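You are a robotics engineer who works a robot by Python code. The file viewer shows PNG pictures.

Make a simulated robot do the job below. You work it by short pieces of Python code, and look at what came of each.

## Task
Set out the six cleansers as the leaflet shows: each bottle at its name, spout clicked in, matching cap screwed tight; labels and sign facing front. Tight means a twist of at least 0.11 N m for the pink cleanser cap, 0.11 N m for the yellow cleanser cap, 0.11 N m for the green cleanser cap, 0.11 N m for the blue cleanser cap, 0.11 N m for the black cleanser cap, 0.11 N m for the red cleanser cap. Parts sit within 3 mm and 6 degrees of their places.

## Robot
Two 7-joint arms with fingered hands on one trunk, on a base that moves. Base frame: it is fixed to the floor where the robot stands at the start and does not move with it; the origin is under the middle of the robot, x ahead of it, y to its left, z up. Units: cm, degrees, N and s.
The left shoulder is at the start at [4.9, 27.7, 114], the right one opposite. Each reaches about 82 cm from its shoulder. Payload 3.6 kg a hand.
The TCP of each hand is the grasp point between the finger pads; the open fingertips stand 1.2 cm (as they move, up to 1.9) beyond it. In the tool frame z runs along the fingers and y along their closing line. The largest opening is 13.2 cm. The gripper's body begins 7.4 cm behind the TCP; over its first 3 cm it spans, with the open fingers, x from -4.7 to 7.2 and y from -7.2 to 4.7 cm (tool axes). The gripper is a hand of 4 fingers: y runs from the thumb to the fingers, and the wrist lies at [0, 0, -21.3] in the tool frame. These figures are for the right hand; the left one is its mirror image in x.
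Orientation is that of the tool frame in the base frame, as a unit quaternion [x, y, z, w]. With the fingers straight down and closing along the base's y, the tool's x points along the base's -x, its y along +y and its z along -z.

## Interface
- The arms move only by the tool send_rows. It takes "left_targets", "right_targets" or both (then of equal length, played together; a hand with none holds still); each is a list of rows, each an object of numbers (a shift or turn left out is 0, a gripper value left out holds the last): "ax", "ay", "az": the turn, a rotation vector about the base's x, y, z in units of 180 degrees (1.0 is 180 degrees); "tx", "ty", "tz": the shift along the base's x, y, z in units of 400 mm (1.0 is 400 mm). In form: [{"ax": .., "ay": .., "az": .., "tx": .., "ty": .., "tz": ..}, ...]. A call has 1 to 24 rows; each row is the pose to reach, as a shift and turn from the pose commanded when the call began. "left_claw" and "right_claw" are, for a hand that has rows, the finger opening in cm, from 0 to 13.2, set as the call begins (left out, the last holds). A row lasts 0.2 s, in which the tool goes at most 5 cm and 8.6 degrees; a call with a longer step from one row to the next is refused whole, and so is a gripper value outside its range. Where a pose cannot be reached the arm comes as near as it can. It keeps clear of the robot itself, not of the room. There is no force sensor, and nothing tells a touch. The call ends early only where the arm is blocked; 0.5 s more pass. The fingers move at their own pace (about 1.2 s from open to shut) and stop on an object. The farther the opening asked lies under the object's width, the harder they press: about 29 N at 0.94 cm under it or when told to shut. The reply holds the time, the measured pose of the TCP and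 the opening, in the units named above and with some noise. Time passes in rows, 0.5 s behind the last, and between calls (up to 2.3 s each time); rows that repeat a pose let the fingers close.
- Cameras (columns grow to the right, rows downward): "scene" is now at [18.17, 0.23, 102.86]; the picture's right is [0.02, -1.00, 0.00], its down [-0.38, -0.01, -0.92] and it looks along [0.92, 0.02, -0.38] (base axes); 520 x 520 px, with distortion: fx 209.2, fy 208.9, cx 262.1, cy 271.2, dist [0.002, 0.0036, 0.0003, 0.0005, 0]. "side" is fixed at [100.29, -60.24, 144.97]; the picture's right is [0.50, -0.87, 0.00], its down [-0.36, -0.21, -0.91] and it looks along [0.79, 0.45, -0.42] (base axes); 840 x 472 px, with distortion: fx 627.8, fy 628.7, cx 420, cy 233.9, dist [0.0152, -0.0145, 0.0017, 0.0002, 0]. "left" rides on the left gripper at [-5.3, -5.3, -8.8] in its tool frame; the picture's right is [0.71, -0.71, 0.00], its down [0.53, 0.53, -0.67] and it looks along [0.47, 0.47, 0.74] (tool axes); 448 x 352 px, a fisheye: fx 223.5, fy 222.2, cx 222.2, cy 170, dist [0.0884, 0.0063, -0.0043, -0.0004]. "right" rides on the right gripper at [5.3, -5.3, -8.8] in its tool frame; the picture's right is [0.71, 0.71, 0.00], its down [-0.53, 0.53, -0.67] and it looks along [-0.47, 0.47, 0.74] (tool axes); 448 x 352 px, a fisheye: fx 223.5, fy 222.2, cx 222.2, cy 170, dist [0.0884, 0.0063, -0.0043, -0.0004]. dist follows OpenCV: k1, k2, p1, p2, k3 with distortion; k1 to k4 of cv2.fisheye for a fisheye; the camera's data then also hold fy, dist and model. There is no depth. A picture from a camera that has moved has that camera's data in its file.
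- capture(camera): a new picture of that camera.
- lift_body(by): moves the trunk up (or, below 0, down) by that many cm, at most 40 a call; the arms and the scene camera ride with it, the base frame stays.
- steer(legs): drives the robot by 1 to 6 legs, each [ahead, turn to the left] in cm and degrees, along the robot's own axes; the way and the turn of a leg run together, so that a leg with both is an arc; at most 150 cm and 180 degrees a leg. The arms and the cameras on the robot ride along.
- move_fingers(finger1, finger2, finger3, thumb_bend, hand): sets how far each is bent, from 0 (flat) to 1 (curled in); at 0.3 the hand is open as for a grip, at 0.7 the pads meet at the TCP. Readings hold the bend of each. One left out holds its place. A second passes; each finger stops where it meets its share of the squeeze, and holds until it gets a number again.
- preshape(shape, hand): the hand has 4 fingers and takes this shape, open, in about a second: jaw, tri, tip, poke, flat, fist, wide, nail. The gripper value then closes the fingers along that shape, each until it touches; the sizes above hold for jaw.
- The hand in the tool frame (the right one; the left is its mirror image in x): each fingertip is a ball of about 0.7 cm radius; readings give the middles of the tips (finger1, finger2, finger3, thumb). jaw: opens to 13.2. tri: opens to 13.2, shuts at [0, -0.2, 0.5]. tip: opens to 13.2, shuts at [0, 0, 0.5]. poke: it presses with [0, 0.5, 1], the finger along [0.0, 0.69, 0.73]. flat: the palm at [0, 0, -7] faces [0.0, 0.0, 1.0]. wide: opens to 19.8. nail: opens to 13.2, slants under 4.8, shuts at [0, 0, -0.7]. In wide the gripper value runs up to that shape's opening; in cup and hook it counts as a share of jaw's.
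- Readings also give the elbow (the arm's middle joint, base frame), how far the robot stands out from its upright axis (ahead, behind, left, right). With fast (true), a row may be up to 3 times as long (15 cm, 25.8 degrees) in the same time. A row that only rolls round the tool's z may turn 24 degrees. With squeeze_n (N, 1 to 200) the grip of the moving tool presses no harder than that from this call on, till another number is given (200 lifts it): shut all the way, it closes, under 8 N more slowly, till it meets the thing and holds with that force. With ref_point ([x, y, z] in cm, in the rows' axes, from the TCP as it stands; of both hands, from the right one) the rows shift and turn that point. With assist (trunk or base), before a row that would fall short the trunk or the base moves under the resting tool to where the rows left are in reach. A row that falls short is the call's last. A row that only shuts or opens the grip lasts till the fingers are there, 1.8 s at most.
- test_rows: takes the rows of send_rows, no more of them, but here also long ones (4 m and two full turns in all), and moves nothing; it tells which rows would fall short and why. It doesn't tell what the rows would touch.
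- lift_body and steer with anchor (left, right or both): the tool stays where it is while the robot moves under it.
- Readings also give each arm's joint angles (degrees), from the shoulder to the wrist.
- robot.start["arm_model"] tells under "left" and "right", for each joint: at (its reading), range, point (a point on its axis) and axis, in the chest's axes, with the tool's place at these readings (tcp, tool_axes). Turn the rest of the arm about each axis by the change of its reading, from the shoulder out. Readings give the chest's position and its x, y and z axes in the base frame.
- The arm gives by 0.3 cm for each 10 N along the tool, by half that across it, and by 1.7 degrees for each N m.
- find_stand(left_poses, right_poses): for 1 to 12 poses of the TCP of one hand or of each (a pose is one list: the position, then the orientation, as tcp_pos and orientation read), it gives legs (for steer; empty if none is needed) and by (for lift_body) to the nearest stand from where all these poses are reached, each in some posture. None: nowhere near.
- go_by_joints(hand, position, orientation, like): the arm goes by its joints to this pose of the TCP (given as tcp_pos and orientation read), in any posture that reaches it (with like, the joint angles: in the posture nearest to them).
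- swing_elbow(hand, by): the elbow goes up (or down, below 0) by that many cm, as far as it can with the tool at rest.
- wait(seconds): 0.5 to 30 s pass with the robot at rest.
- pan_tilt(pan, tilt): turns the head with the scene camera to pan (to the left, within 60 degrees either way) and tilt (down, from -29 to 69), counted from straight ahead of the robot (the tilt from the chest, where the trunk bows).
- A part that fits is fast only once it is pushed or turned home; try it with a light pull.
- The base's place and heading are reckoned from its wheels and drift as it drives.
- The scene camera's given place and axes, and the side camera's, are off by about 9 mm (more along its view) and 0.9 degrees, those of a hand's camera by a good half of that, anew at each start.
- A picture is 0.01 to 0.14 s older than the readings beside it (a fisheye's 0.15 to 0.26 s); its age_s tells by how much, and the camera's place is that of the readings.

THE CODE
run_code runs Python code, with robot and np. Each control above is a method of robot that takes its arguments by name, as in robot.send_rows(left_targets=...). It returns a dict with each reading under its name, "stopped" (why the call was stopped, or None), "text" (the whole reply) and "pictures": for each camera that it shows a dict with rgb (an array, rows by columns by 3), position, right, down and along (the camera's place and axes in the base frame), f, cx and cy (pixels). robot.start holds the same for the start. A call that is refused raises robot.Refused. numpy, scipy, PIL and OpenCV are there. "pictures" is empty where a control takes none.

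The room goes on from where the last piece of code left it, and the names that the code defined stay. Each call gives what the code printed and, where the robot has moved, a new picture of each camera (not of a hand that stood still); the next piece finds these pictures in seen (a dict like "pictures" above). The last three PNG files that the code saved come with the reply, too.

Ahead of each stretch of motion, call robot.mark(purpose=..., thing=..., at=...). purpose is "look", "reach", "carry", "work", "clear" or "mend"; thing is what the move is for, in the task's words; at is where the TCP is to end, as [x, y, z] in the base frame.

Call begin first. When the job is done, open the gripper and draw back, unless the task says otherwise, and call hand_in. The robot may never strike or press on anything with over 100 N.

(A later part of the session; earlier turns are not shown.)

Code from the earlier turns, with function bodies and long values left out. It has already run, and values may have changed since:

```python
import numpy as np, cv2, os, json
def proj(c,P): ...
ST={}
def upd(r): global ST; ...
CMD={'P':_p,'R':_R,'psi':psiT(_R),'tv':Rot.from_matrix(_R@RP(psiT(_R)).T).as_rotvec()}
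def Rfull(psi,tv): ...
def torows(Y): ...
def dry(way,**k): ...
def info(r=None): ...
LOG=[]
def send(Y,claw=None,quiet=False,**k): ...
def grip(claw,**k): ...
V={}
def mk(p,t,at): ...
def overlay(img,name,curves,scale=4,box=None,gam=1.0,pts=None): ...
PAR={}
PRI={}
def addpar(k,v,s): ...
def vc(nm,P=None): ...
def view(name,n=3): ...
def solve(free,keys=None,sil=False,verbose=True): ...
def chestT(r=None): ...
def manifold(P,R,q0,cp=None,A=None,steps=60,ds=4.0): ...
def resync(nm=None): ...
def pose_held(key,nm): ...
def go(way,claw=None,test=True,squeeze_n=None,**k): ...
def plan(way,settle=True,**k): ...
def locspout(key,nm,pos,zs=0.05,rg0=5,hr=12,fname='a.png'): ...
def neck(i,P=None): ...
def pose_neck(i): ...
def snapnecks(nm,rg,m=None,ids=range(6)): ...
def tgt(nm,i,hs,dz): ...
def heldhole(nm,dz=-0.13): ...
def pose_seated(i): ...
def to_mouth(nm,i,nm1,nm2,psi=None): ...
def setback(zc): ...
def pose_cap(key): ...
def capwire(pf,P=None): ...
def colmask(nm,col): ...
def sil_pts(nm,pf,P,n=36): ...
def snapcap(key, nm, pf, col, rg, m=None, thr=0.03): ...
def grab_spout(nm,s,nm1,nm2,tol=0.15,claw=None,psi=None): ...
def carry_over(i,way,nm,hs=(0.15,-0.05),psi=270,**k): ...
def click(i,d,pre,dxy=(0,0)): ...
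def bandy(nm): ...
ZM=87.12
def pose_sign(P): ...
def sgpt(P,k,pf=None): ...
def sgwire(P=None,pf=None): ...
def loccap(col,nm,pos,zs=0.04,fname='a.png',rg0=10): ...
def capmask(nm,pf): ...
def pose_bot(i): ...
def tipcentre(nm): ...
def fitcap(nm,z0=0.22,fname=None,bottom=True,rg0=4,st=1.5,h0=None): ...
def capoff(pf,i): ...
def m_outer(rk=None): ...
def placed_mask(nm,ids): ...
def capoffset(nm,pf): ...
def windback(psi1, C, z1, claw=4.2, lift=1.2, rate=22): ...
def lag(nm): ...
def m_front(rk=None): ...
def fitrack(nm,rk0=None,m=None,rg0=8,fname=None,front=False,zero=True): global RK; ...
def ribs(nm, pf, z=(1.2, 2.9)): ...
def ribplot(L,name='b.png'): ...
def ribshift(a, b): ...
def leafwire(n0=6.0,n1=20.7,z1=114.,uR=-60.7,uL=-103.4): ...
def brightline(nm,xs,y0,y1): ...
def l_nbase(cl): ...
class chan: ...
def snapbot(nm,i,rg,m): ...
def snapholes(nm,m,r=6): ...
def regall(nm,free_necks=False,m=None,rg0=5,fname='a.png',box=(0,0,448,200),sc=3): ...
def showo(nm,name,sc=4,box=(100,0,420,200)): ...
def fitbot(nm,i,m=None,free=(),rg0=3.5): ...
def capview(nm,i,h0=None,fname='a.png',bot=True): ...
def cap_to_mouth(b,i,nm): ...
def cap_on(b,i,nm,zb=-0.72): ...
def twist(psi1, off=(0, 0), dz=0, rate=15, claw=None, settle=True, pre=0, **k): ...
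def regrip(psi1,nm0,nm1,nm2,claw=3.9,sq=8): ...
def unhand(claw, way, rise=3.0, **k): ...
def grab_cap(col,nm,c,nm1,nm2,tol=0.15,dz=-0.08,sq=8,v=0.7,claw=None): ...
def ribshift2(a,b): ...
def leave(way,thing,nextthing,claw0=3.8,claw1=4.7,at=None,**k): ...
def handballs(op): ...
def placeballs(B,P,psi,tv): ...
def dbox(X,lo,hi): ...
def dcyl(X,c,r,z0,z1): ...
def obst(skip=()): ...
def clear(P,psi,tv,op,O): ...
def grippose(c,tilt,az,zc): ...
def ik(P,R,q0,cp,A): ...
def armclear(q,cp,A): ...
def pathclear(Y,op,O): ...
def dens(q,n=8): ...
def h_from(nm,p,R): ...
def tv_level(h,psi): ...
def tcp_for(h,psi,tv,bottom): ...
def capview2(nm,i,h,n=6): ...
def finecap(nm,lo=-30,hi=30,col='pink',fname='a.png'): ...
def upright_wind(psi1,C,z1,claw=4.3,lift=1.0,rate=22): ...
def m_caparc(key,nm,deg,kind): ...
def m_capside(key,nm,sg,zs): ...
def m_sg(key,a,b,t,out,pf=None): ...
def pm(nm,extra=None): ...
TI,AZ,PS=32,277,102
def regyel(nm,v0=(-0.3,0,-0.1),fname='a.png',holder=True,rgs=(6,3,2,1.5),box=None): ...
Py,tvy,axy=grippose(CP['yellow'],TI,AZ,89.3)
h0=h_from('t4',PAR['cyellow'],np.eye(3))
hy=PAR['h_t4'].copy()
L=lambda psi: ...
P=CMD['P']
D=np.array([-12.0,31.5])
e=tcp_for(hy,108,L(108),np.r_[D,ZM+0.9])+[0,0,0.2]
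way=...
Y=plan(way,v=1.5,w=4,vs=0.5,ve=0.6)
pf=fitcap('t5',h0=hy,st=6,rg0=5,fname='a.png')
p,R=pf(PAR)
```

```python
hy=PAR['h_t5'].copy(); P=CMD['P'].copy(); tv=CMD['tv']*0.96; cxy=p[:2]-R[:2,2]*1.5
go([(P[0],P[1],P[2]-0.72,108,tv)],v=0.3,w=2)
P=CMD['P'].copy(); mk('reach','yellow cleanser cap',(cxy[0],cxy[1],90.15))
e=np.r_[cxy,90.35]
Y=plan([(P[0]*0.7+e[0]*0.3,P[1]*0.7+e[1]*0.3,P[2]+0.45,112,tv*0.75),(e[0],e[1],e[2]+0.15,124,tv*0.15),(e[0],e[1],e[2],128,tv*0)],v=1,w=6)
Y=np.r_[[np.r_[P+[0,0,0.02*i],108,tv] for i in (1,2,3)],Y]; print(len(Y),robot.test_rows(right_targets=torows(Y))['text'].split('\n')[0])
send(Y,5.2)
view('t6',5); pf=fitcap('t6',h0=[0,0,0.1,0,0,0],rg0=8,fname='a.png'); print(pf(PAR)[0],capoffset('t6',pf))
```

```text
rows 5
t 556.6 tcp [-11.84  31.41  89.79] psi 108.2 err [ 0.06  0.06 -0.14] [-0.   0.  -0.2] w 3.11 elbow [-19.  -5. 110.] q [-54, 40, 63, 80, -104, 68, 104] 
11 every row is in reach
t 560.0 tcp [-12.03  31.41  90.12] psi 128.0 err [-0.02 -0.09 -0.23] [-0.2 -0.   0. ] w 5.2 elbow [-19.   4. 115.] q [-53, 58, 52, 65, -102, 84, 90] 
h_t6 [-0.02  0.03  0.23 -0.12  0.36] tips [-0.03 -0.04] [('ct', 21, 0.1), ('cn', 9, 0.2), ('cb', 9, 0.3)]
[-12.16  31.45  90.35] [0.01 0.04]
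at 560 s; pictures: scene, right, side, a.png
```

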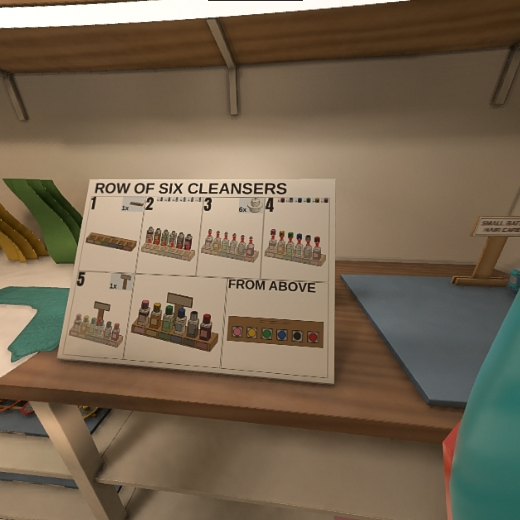

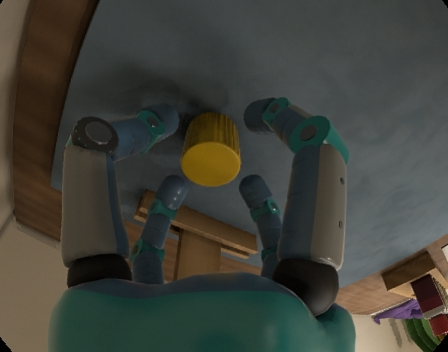

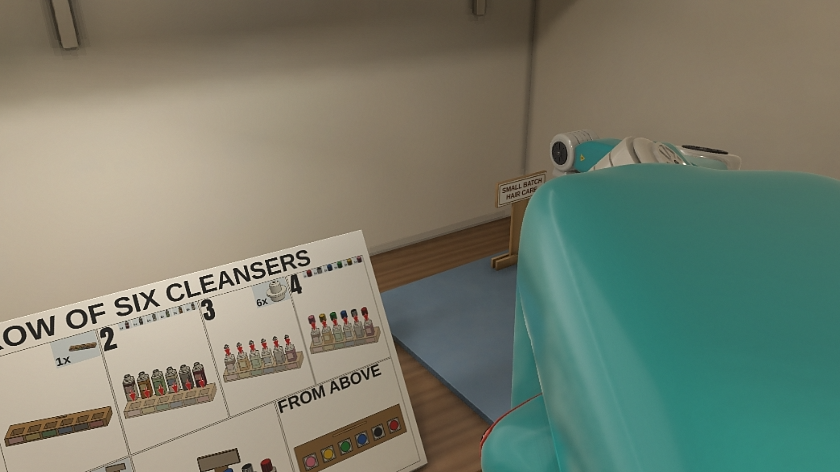

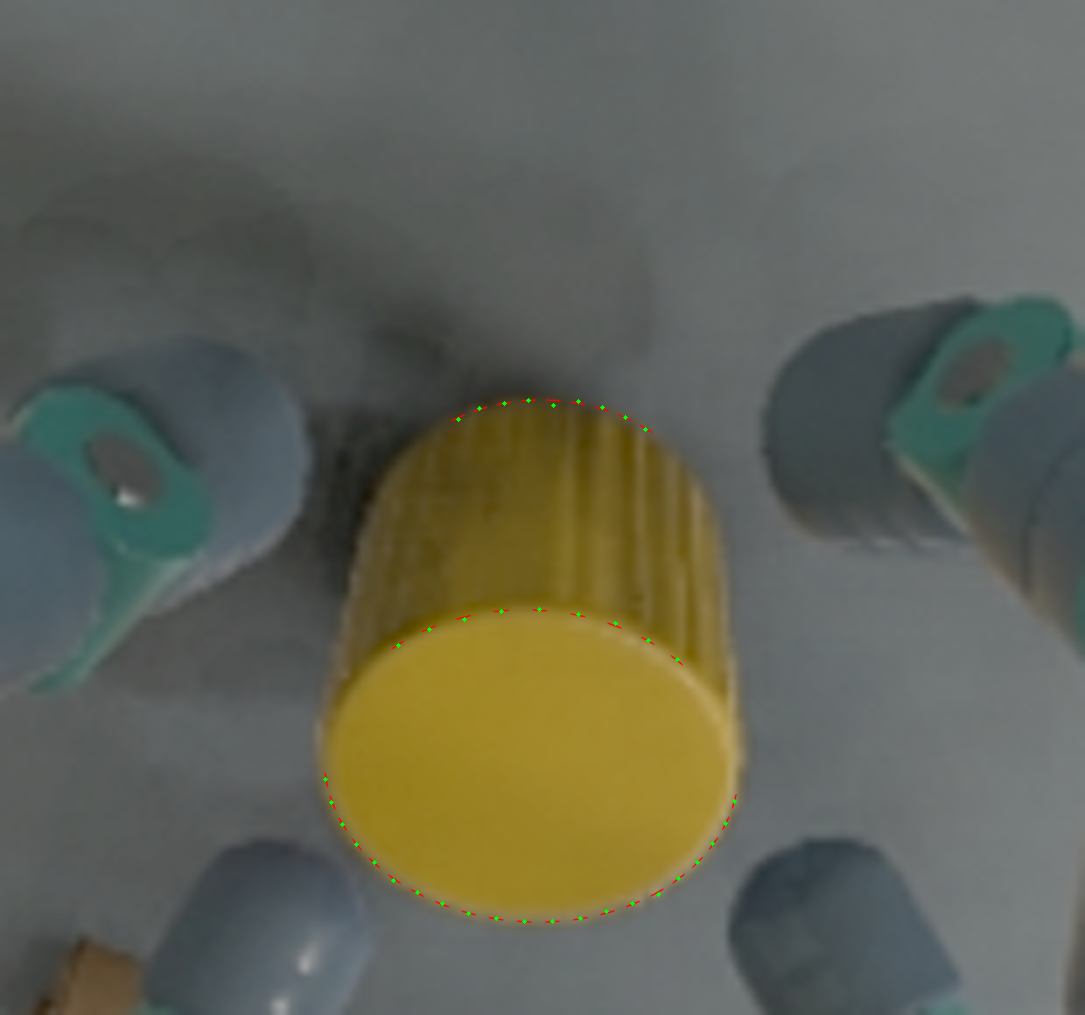

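```python
grip(0,squeeze_n=8); view('t7',5); pf=fitcap('t7',z0=0.27); print(ST['trunk travel left (down, up)'])
cpn=np.array([-62.3,-31.2,139.0]); A1=chestT(LOG[-20][1])[1]; print(A1.round(3))
for q,e,el,mg in manifold(np.r_[neck(1)[:2],100.4],Rfull(135,np.zeros(3)),[50,50,-40,60,-110,90,160],cp=cpn,A=A1)[::2]:
    if mg>0 and el[2]<132: print(q.round(),el.round(),armclear(q,cpn,A1))
for psi in (90,135,180):
    q,e,pts=ik(np.array([-16.7,39.9,103.3]),Rfull(psi,np.zeros(3)),[-30,57,28,50,-105,70,215-psi],cpn,A1); print('sign',psi,q.round(),round(e,2),pts[3].round())
```

```text
t 561.3 tcp [-12.04  31.43  90.14] psi 128.0 err [-0.03 -0.07 -0.21] [-0.2 -0.   0. ] w 2.71 elbow [-19.   4. 115.] q [-53, 58, 52, 65, -102, 84, 90] 
h_t7 [-0.16 -0.07  0.19  0.39  0.75] tips [-0.17 -0.09] [('ct', 21, 0.2), ('cn', 9, 0.1), ('cb', 9, 0.7)]
[-49.5, 18.1]
[[-0.82 -0.57 -0.  ]
 [ 0.57 -0.82  0.  ]
 [-0.   -0.    1.  ]]
[  41.   20.    4.   58. -163.  100.  143.] [-63.  13. 120.] [9.1 7.7 9.1]
[  41.   22.   -1.   58. -158.   99.  146.] [-62.  14. 120.] [8.9 7.9 8.9]
[  41.   25.   -6.   58. -153.   98.  148.] [-62.  15. 120.] [8.9 8.2 8.9]
[  42.   28.  -11.   58. -148.   96.  151.] [-61.  16. 121.] [9.  8.6 9. ]
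[  42.   30.  -16.   58. -143.   95.  153.] [-60.  16. 122.] [9.4 9.1 9.4]
[  43.   32.  -21.   58. -138.   93.  155.] [-60.  17. 122.] [10.   9.7 10. ]
[  44.   35.  -26.   58. -133.   91.  157.] [-60.  18. 123.] [10.7 10.3 10.7]
[  45.   37.  -31.   58. -128.   89.  159.] [-59.  19. 124.] [11.6 11.  11.6]
[  47.   39.  -37.   58. -124.   87.  161.] [-59.  19. 125.] [12.5 11.7 12.5]
[  48.   41.  -42.   58. -119.   84.  162.] [-59.  20. 126.] [13.5 12.4 13.5]
[  49.   42.  -45.   58. -117.   83.  163.] [-59.  20. 126.] [14.  12.7 14. ]
[  51.   44.  -50.   58. -112.   81.  164.] [-59.  21. 127.] [15.  13.3 15. ]
[  53.   45.  -56.   58. -108.   78.  165.] [-59.  21. 128.] [16.1 13.7 16.1]
[  55.   47.  -62.   59. -104.   76.  166.] [-59.  22. 129.] [17.1 14.  17.1]
[  58.   48.  -67.   59. -100.   73.  166.] [-59.  22. 131.] [18.2 14.1 18.2]
[ 60.  48. -73.  59. -96.  70. 167.] [-60.  22. 132.] [19.2 14.2 19.2]
sign 90 [ -29.   69.   31.   42. -103.   79.  124.] 0.01 [-25.  13. 131.]
sign 135 [ -29.   69.   31.   42. -103.   79.   79.] 0.01 [-25.  13. 131.]
sign 180 [ -29.   69.   31.   42. -103.   79.   34.] 0.01 [-25.  13. 131.]
at 561 s; pictures: scene, right, side
```

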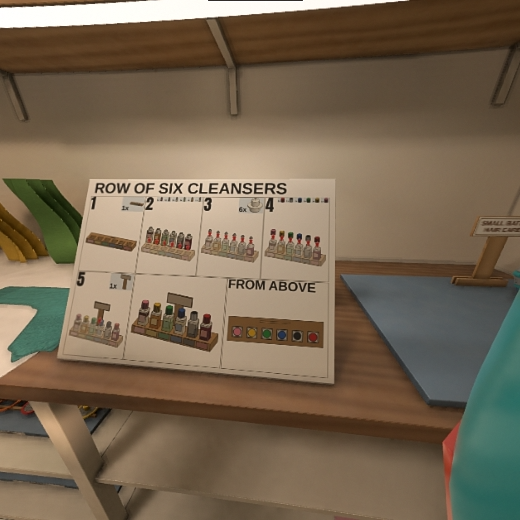

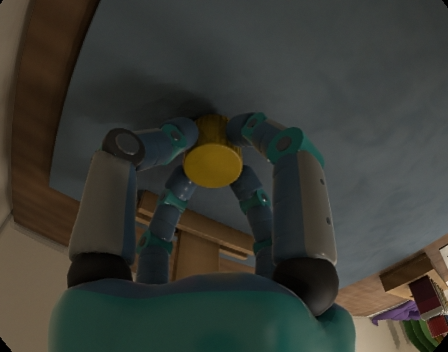

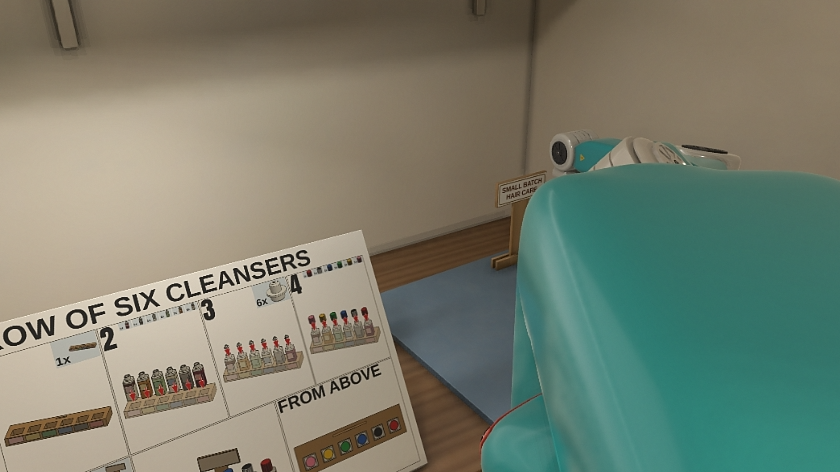

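```python
nk=neck(1)+[0.0,0.2,0]
mk('carry','yellow cleanser cap',(nk[0],nk[1],101.0))
r=upd(robot.lift_body(by=17)); print(r['stopped'],chestT()[0],r['chest axes']); view('t8',2); resync('t8'); info()
way=[(-20,31,106.8,158),(-40,31,106.3,235),(-60,31.2,106,318),(-78,31.3,105.7,392),(nk[0]+0.8,nk[1],105.0,416),(nk[0],nk[1],104.0,418)]
print(dry(way,v=4.0,w=8.4,ve=0.8))
```

```text
None [-62.27 -31.28 138.67] [[-0.4601, 0.8879, -0.0001], [-0.8879, -0.4601, 0.0002], [0.0001, 0.0002, 1.0]]
t 564.0 tcp [-12.15  31.53 107.16] psi 128.0 err [-0.07  0.04  0.02] [0.  0.1 0.1] w 2.65 elbow [-18.   5. 138.] q [-65, 68, 38, 65, -82, 70, 91] 
every row is in reach
at 564 s; pictures: scene, right, left, side
```

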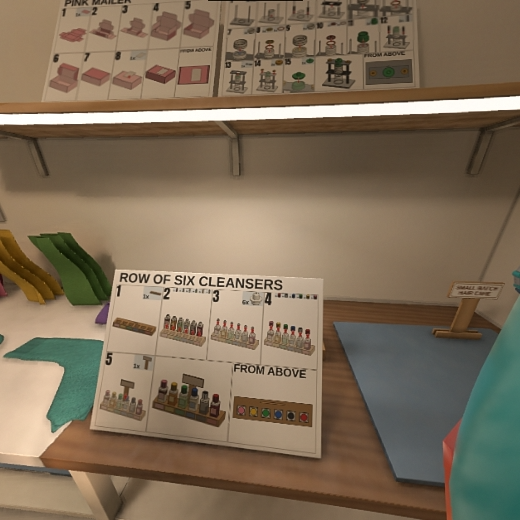

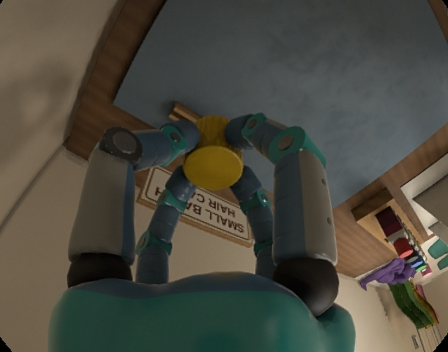

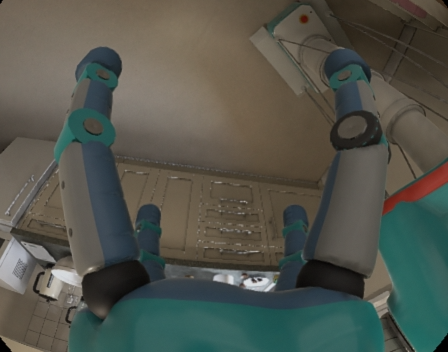

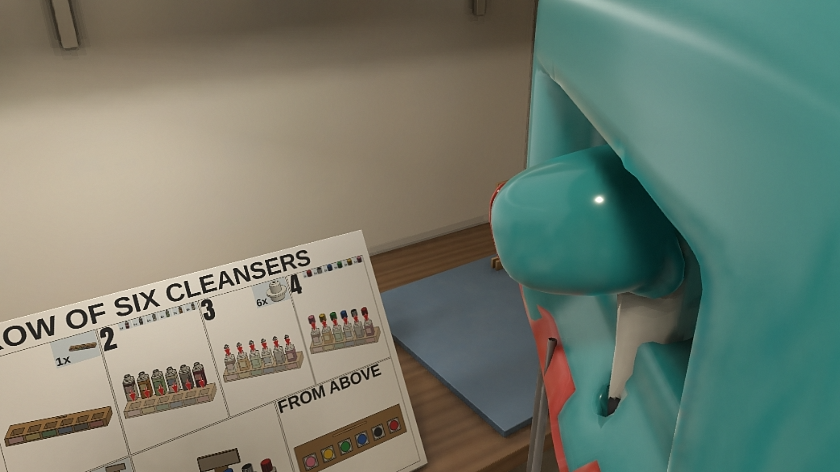

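```python
go(way,v=4.0,w=8.4,ve=0.8)
i=1; nm='t9'
view(nm,6); pf=fitcap(nm,z0=0.22); regall(nm,m=capmask(nm,pf)); fitbot(nm,i); b=capoff(pf,i)
showo(nm,'a.png',4,(90,10,370,220))
```

```text
rows 39
t 573.7 tcp [-85.42  31.4  103.85] psi 58.0 err [-0.01  0.05 -0.15] [ 0.1 -0.2  0. ] w 2.65 elbow [-58.  21. 128.] q [51, 46, -45, 63, -114, 87, -118] 
h_t9 [-0.13 -0.04  0.33 -0.22  1.39] tips [-0.14 -0.01] [('ct', 21, 0.1), ('cn', 9, 0.2), ('cb', 7, 0.3)]
t9 view [-0.18 -0.27  0.01 -0.04  0.03  0.08] [('outer', 4, 0.1), ('front', 17, 0.1)]
N 1 [0.01 0.09 0.01] [-0.81] [('t.b0', 7, 0.4), ('t.b3', 7, 0.4), ('t.v-1', 12, 0.3), ('t.v1', 12, 0.3), ('t.n', 13, 0.3)]
cap bottom - neck [0.07 0.09 2.37] top [0.03 0.02 5.51]
at 574 s; pictures: scene, right, side, a.png
```

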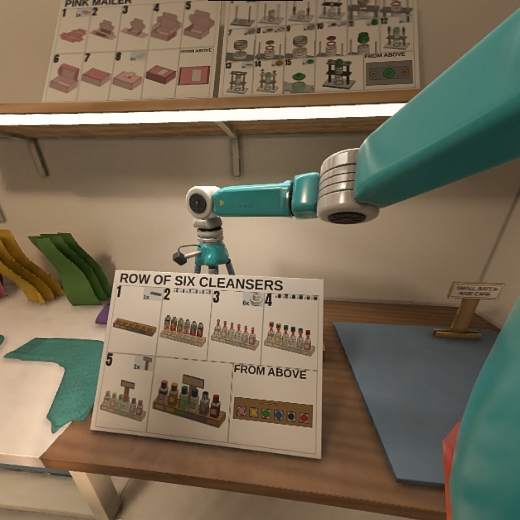

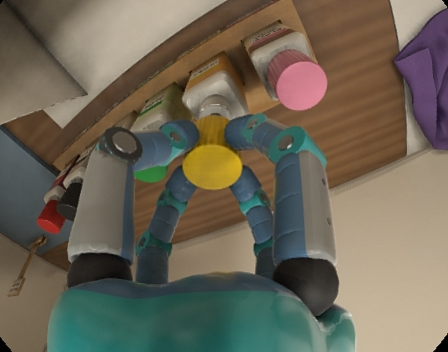

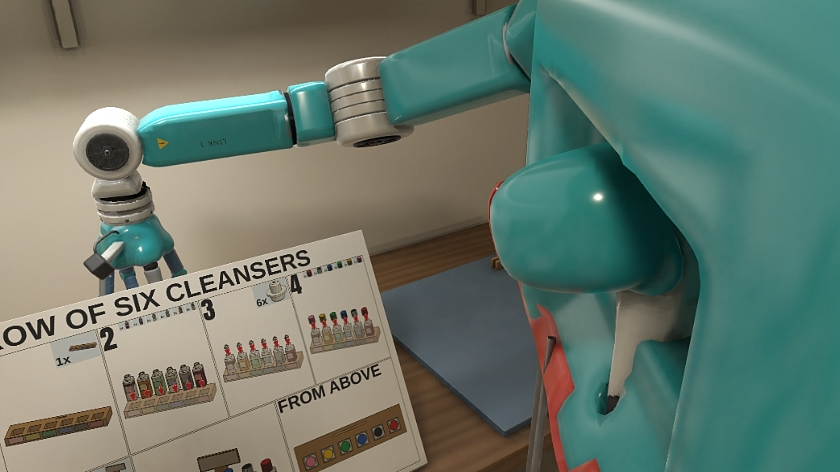

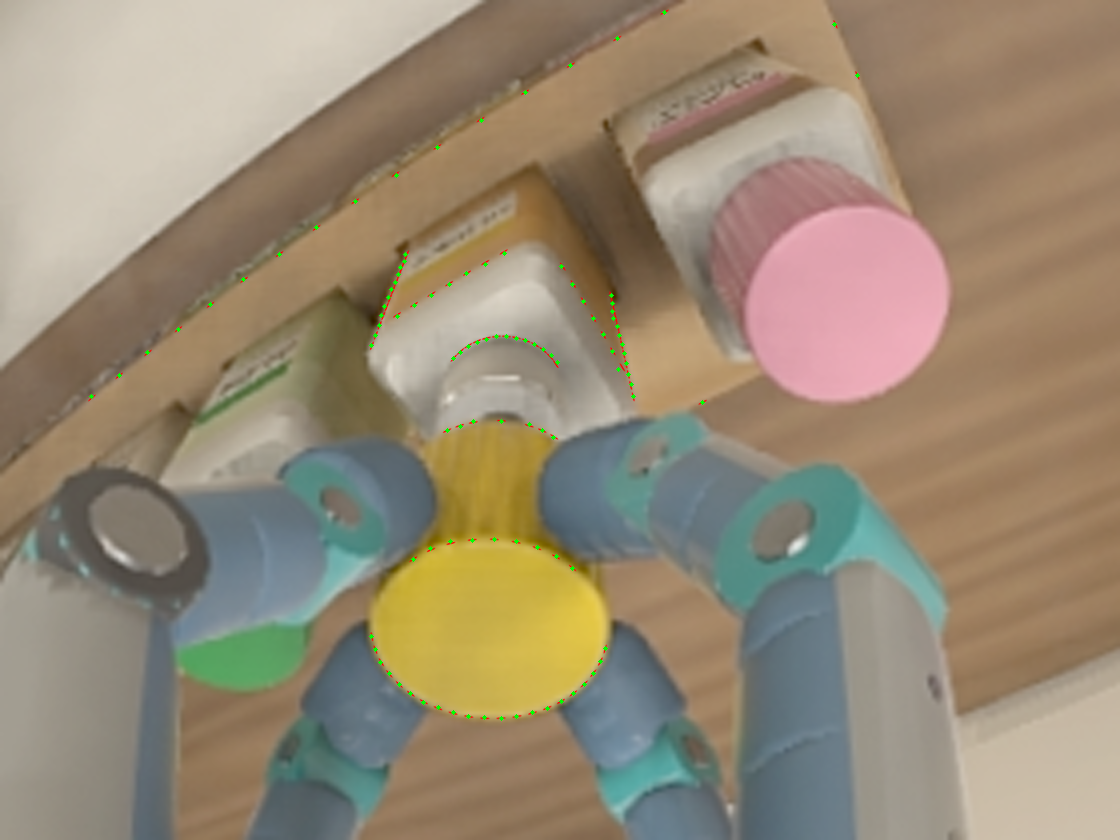

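```python
pf,b=cap_to_mouth(b+[0.02,0.035,0],1,'t10')
```

```text
rows 6
t 575.4 tcp [-85.49  31.18 102.27] psi 58.0 err [ 0.01 -0.04  0.09] [ 0.1 -0.3  0. ] w 2.65 elbow [-59.  21. 127.] q [50, 44, -46, 61, -115, 85, -119] 
h_t10 [-0.15 -0.04  0.31 -0.24  1.51] tips [-0.14 -0.01] [('ct', 21, 0.1), ('cn', 9, 0.2), ('cb', 9, 0.1)]
t10 view [-0.   -0.31  0.06 -0.04 -0.03  0.04] [('outer', 4, 0.2), ('front', 17, 0.2)]
N 1 [0.02 0.1  0.01] [-0.46] [('t.b0', 7, 0.3), ('t.b3', 7, 0.5), ('t.v-1', 12, 0.3), ('t.v1', 9, 0.5), ('t.n', 13, 0.2)]
cap bottom - neck [-0.01 -0.13  0.63] top [-0.05 -0.21  3.77]
at 575 s; pictures: scene, right, side, a.png
```

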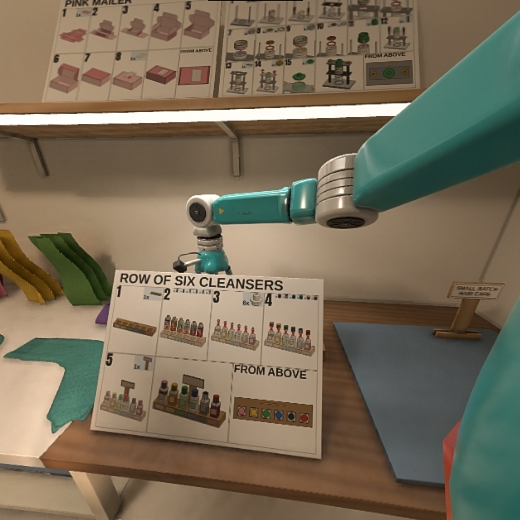

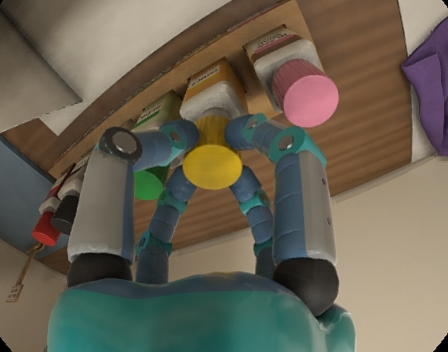

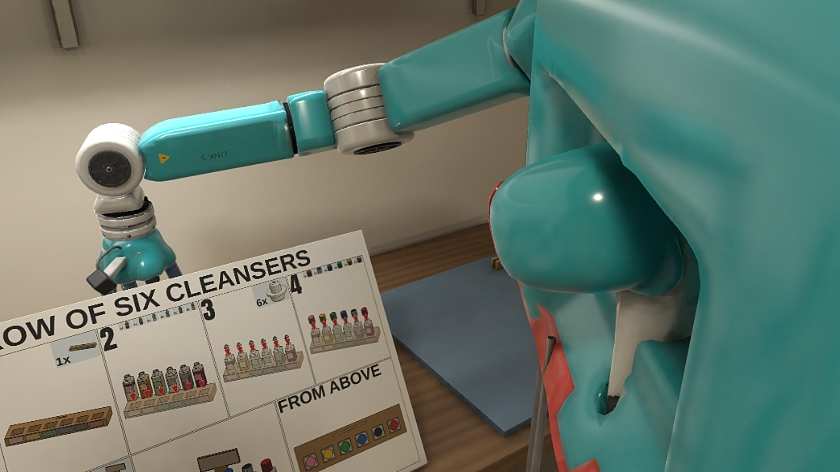

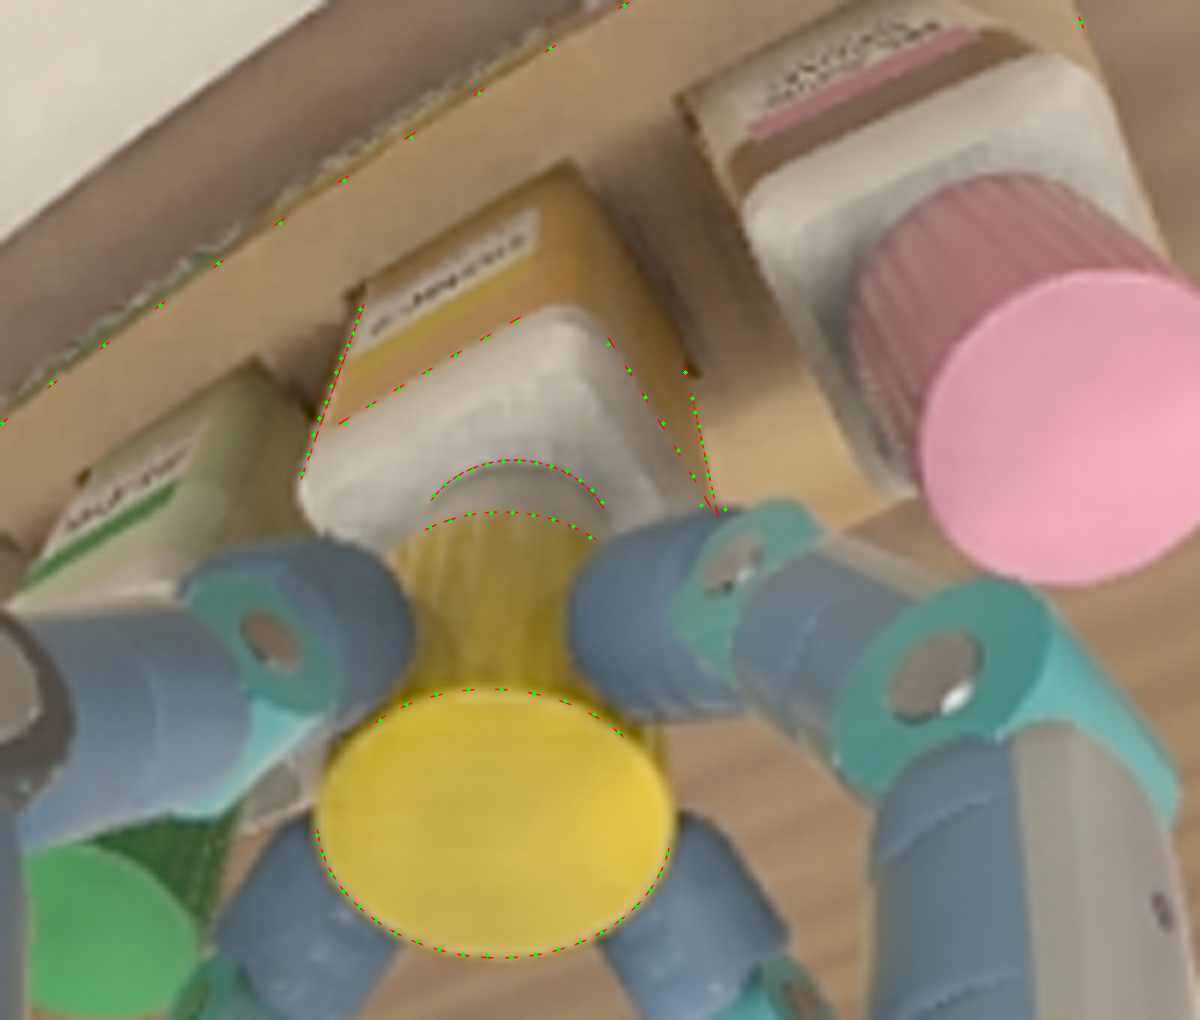

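```python
pf,b=cap_on(b+[0.02,0.04,0],1,'t11'); print('axis',np.degrees(pf(PAR)[1][:2,2]))
```

```text
rows 7
t 577.3 tcp [-85.4   31.27 101.  ] psi 58.0 err [ 0.11 -0.04  0.17] [ 0.1 -0.2  0. ] w 2.64 elbow [-59.  20. 127.] q [50, 43, -45, 59, -116, 84, -120] 
h_t11 [-0.08 -0.04  0.4  -0.25  0.06] tips [-0.14 -0.01] [('ct', 21, 0.1), ('cn', 9, 0.2), ('cb', 9, 0.8)]
t11 view [-0.11 -0.17  0.02 -0.02  0.01  0.09] [('outer', 4, 0.1), ('front', 19, 0.1)]
cap bottom - neck [-0.05 -0.15 -0.58] top [-0.05 -0.16  2.56]
axis [-0.03 -0.2 ]
at 577 s; pictures: scene, right, side, a.png
```

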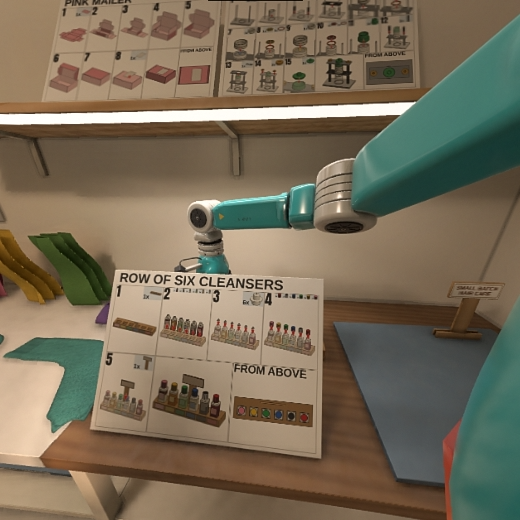

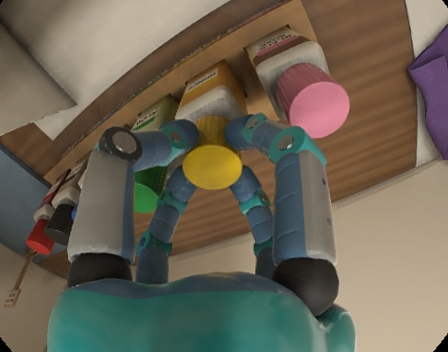

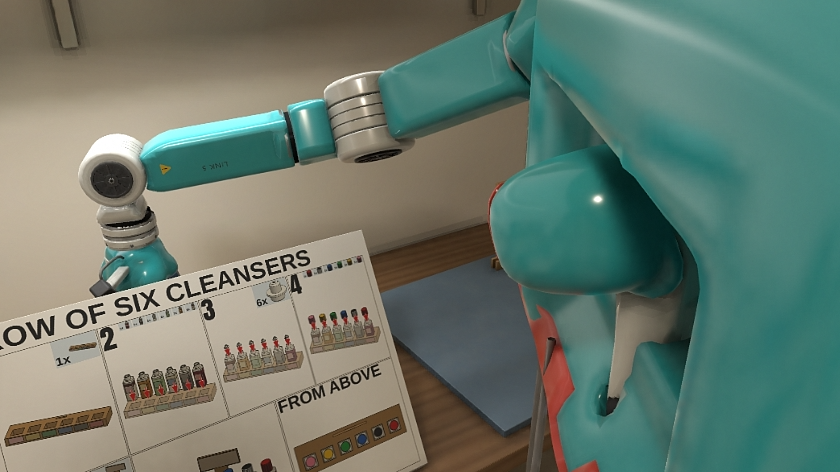

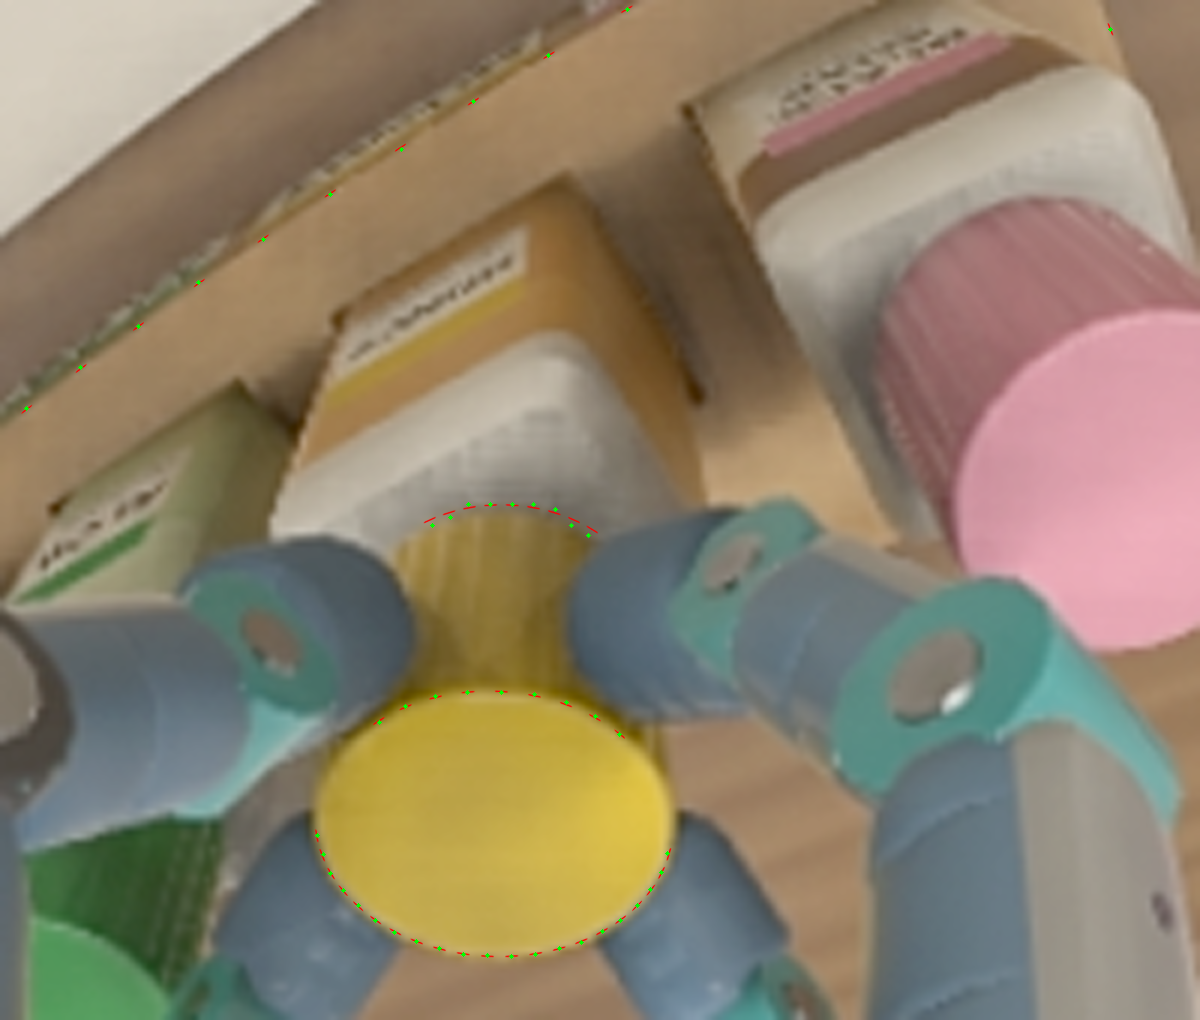

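```python
PAR['h_t11'][:]=PAR['h_t10']; b=capoff(pf,1); off=capoffset('t11',pf); print(off)
mk('work','yellow cleanser cap',(neck(1)[0],neck(1)[1],100.4))
twist(132,off,dz=-0.22,pre=-0.38,rate=17)
view('t12',5); pf=fitcap('t12',z0=0.35,fname='a.png'); lag('t12'); regall('t12',m=capmask('t12',pf)); capoff(pf,1); print(armclear(ST['right_joint angles'],*chestT()))
```

```text
cap bottom - neck [ 0.03 -0.03 -0.66] top [-0.01 -0.11  2.48]
[0.04 0.15]
rows 23
t 582.4 tcp [-85.39  31.4  100.58] psi 131.8 err [-0.05  0.03  0.35] [ 0.3 -0.  -0.2] w 2.72 elbow [-61.  16. 121.] q [42, 29, -13, 58, -145, 96, 155] 
h_t12 [-0.14 -0.04  0.41  0.16  0.61] tips [-0.14 -0.01] [('ct', 21, 0.1), ('cn', 9, 0.2), ('cb', 9, 0.2)]
t12 lag deg [ 0.27  0.04 -0.25] [ 0.25 -0.03 -0.17] pos err [0.05 0.13 0.38] z 100.61 tips [[1.92, 0.0, 0.55], [-0.01, 2.08, 0.52], [-2.11, 0.02, 0.54], [-0.05, -1.87, 0.38]] 2.72
t12 view [-0.03 -0.16 -0.02 -0.02  0.01 -0.05] [('slot', 1, 0.0), ('front', 9, 0.8)]
cap bottom - neck [-0.08  0.23 -0.96] top [-0.06  0.19  2.18]
[9.  8.7 9. ]
at 582 s; pictures: scene, right, side, a.png
```

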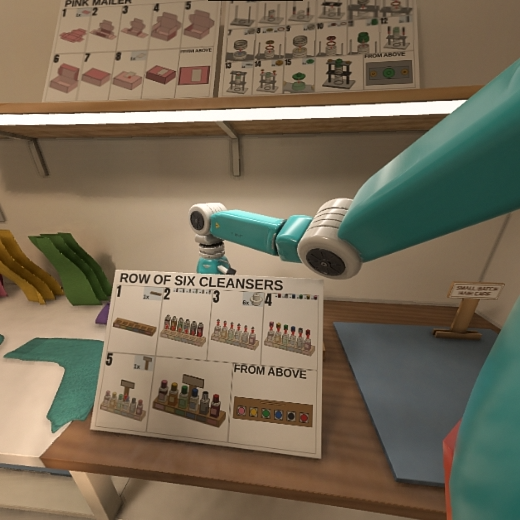

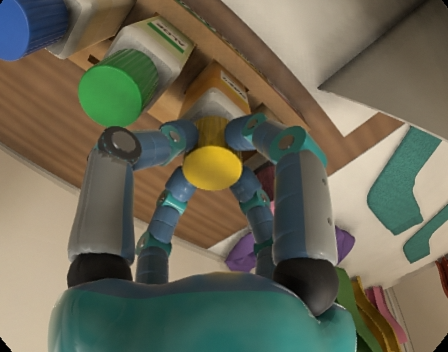

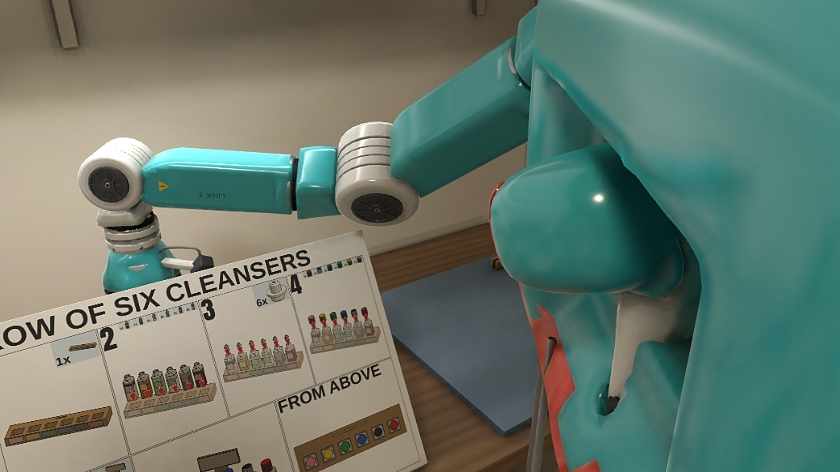

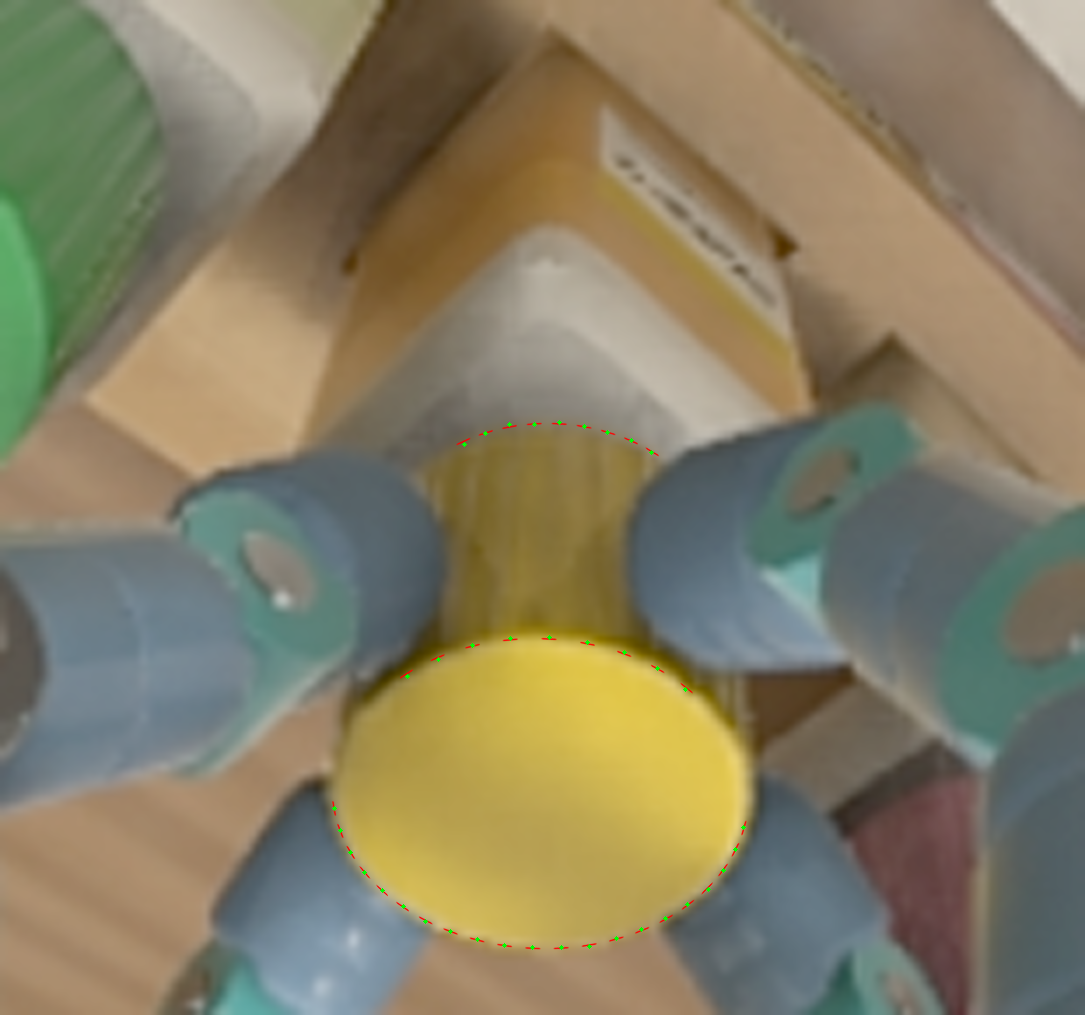

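```python
PAR['h_t12'][2]-=0.15
off=regrip(418,'t12','t13','t14',claw=3.9)
regall('t14',m=capmask('t14',pose_held('h_t14','t14'))); capoff(pose_held('h_t14','t14'),1)
twist(134,off,dz=-0.3,rate=17)
view('t15',6); pf=fitcap('t15',z0=0.3,fname='a.png'); lag('t15'); regall('t15',m=capmask('t15',pf)); capoff(pf,1)
```

```text
rows 22 max step 21.538461538461547
t 587.2 tcp [-85.47  31.55 100.67] psi 57.9 err [-0.02  0.09  0.05] [-0.1 -0.1 -0.1] w 3.8 elbow [-59.  21. 128.] q [52, 45, -52, 58, -110, 81, -119] 
h_t13 [-0.11 -0.02  0.23  0.46  0.96] tips [0.01 0.04] [('ct', 21, 0.1), ('cn', 9, 0.1), ('cb', 9, 0.1)]
off [0.04 0.1 ]
t 588.5 tcp [-85.49  31.53 100.63] psi 57.9 err [-0.03  0.07  0.01] [-0.1 -0.1 -0.1] w 2.79 elbow [-59.  21. 128.] q [52, 45, -52, 58, -110, 81, -119] 
h_t14 [-0.06 -0.03  0.27  0.41  0.7 ] tips [-0.07  0.02] [('ct', 21, 0.1), ('cn', 9, 0.2), ('cb', 9, 0.3)]
t14 view [-0.08 -0.23  0.03 -0.03 -0.    0.08] [('outer', 4, 0.1), ('front', 17, 0.2)]
cap bottom - neck [-0.01 -0.03 -1.05] top [-0.06 -0.05  2.1 ]
rows 21
t 593.2 tcp [-85.23  31.44 100.32] psi 134.4 err [ 0.16 -0.06  0.  ] [-0.   0.2  0.4] w 2.77 elbow [-60.  17. 122.] q [42, 31, -16, 58, -142, 95, 154] 
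h_t15 [-0.15 -0.08  0.29  0.18  0.51] tips [-0.22 -0.05] [('ct', 21, 0.2), ('cn', 9, 0.2), ('cb', 9, 0.4)]
t15 lag deg [0.07 0.01 0.49] [-0.04  0.16  0.45] pos err [0.21 0.02 0.07] z 100.39 tips [[1.88, 0.03, 0.51], [0.02, 2.14, 0.52], [-2.12, 0.04, 0.44], [0.02, -1.75, 0.46]] 2.77
t15 view [-0.04 -0.4  -0.09 -0.05  0.02 -0.04] [('outer', 1, 0.0), ('slot', 2, 0.1), ('front', 10, 0.2)]
cap bottom - neck [-0.   -0.05 -1.38] top [ 0.01 -0.08  1.76]
at 593 s; pictures: scene, side, a.png
```

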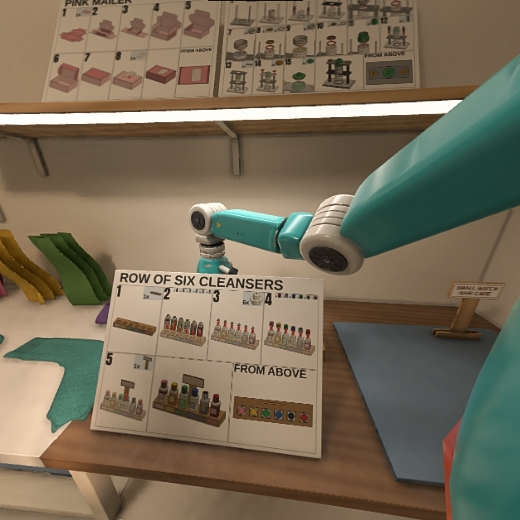

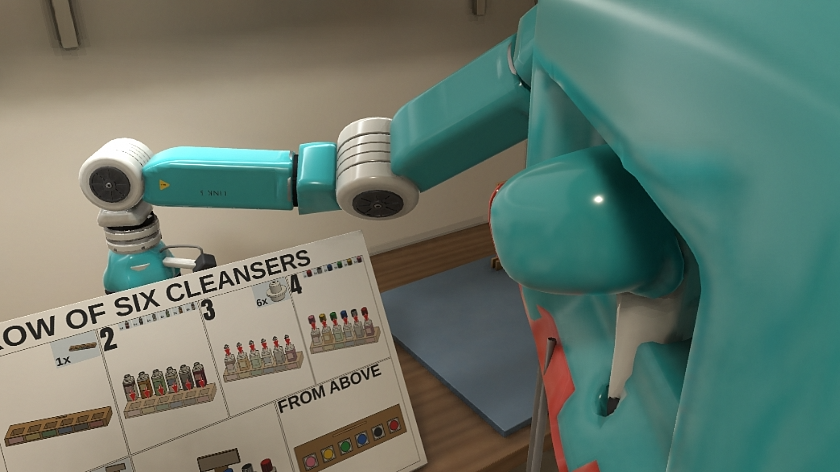

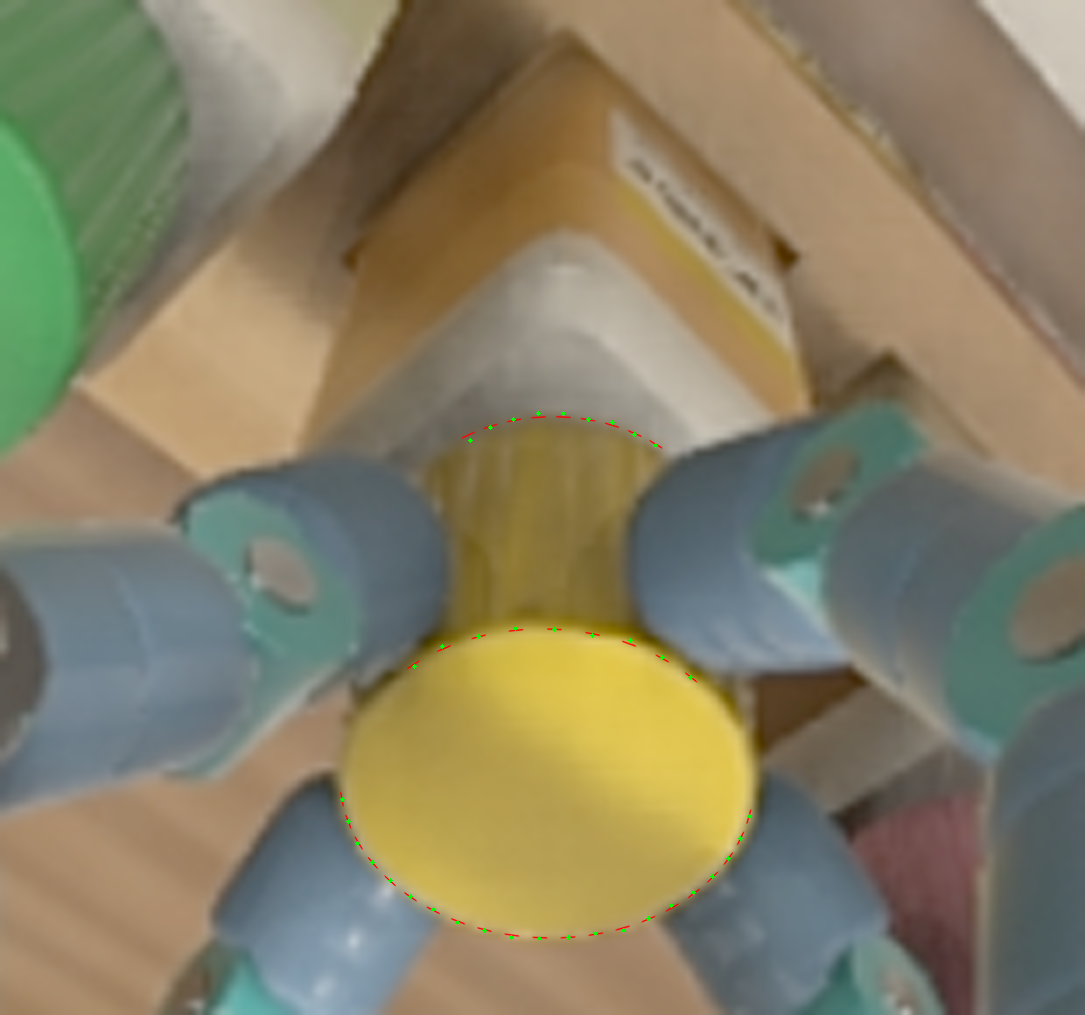

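```python
twist(129,capoffset('t15',pf),rate=3)
view('t16',8); pf=fitcap('t16',z0=0.3); lag('t16'); ribshift2('t15','t16'); regall('t16',m=capmask('t16',pf)); capoff(pf,1)
```

```text
rows 6
t 594.9 tcp [-85.38  31.44 100.4 ] psi 129.7 err [ 0.01 -0.05  0.08] [-0.1 -0.1  0.7] w 2.77 elbow [-61.  16. 122.] q [42, 30, -16, 58, -143, 96, 158] 
h_t16 [-0.06 -0.03  0.27  0.56  0.82] tips [-0.1  -0.11] [('ct', 21, 0.1), ('cn', 9, 0.3), ('cb', 9, 0.2)]
t16 lag deg [-0.19 -0.13  0.54] [-0.06 -0.09  0.67] pos err [ 0.11 -0.06  0.09] z 100.41 tips [[2.04, 0.04, 0.51], [0.02, 2.14, 0.52], [-2.02, 0.03, 0.48], [-0.06, -1.84, 0.5]] 2.77
t15 t16 [(np.float64(-8.0), np.float64(0.47)), (np.float64(-7.0), np.float64(0.54)), (np.float64(-6.0), np.float64(0.42)), (np.float64(-5.0), np.float64(0.15)), (np.float64(-4.0), np.float64(-0.16)), (np.float64(-3.0), np.float64(-0.39)), (np.float64(-2.0), np.float64(-0.56)), (np.float64(-1.0), np.float64(-0.69)), (np.float64(0.0), np.float64(-0.69)), (np.float64(1.0), np.float64(-0.52)), (np.float64(2.0), np.float64(-0.19)), (np.float64(3.0), np.float64(0.28)), (np.float64(4.0), np.float64(0.7)), (np.float64(5.0), np.float64(0.82)), (np.float64(6.0), np.float64(0.62)), (np.float64(7.0), np.float64(0.22)), (np.float64(8.0), np.float64(-0.2))]
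t16 view [-0.03 -0.3  -0.03 -0.03  0.    0.05] [('slot', 1, 0.0), ('front', 12, 0.2)]
cap bottom - neck [ 0.01 -0.05 -1.31] top [ 0.01 -0.09  1.83]
at 595 s; pictures: scene, right, side, b.png
```

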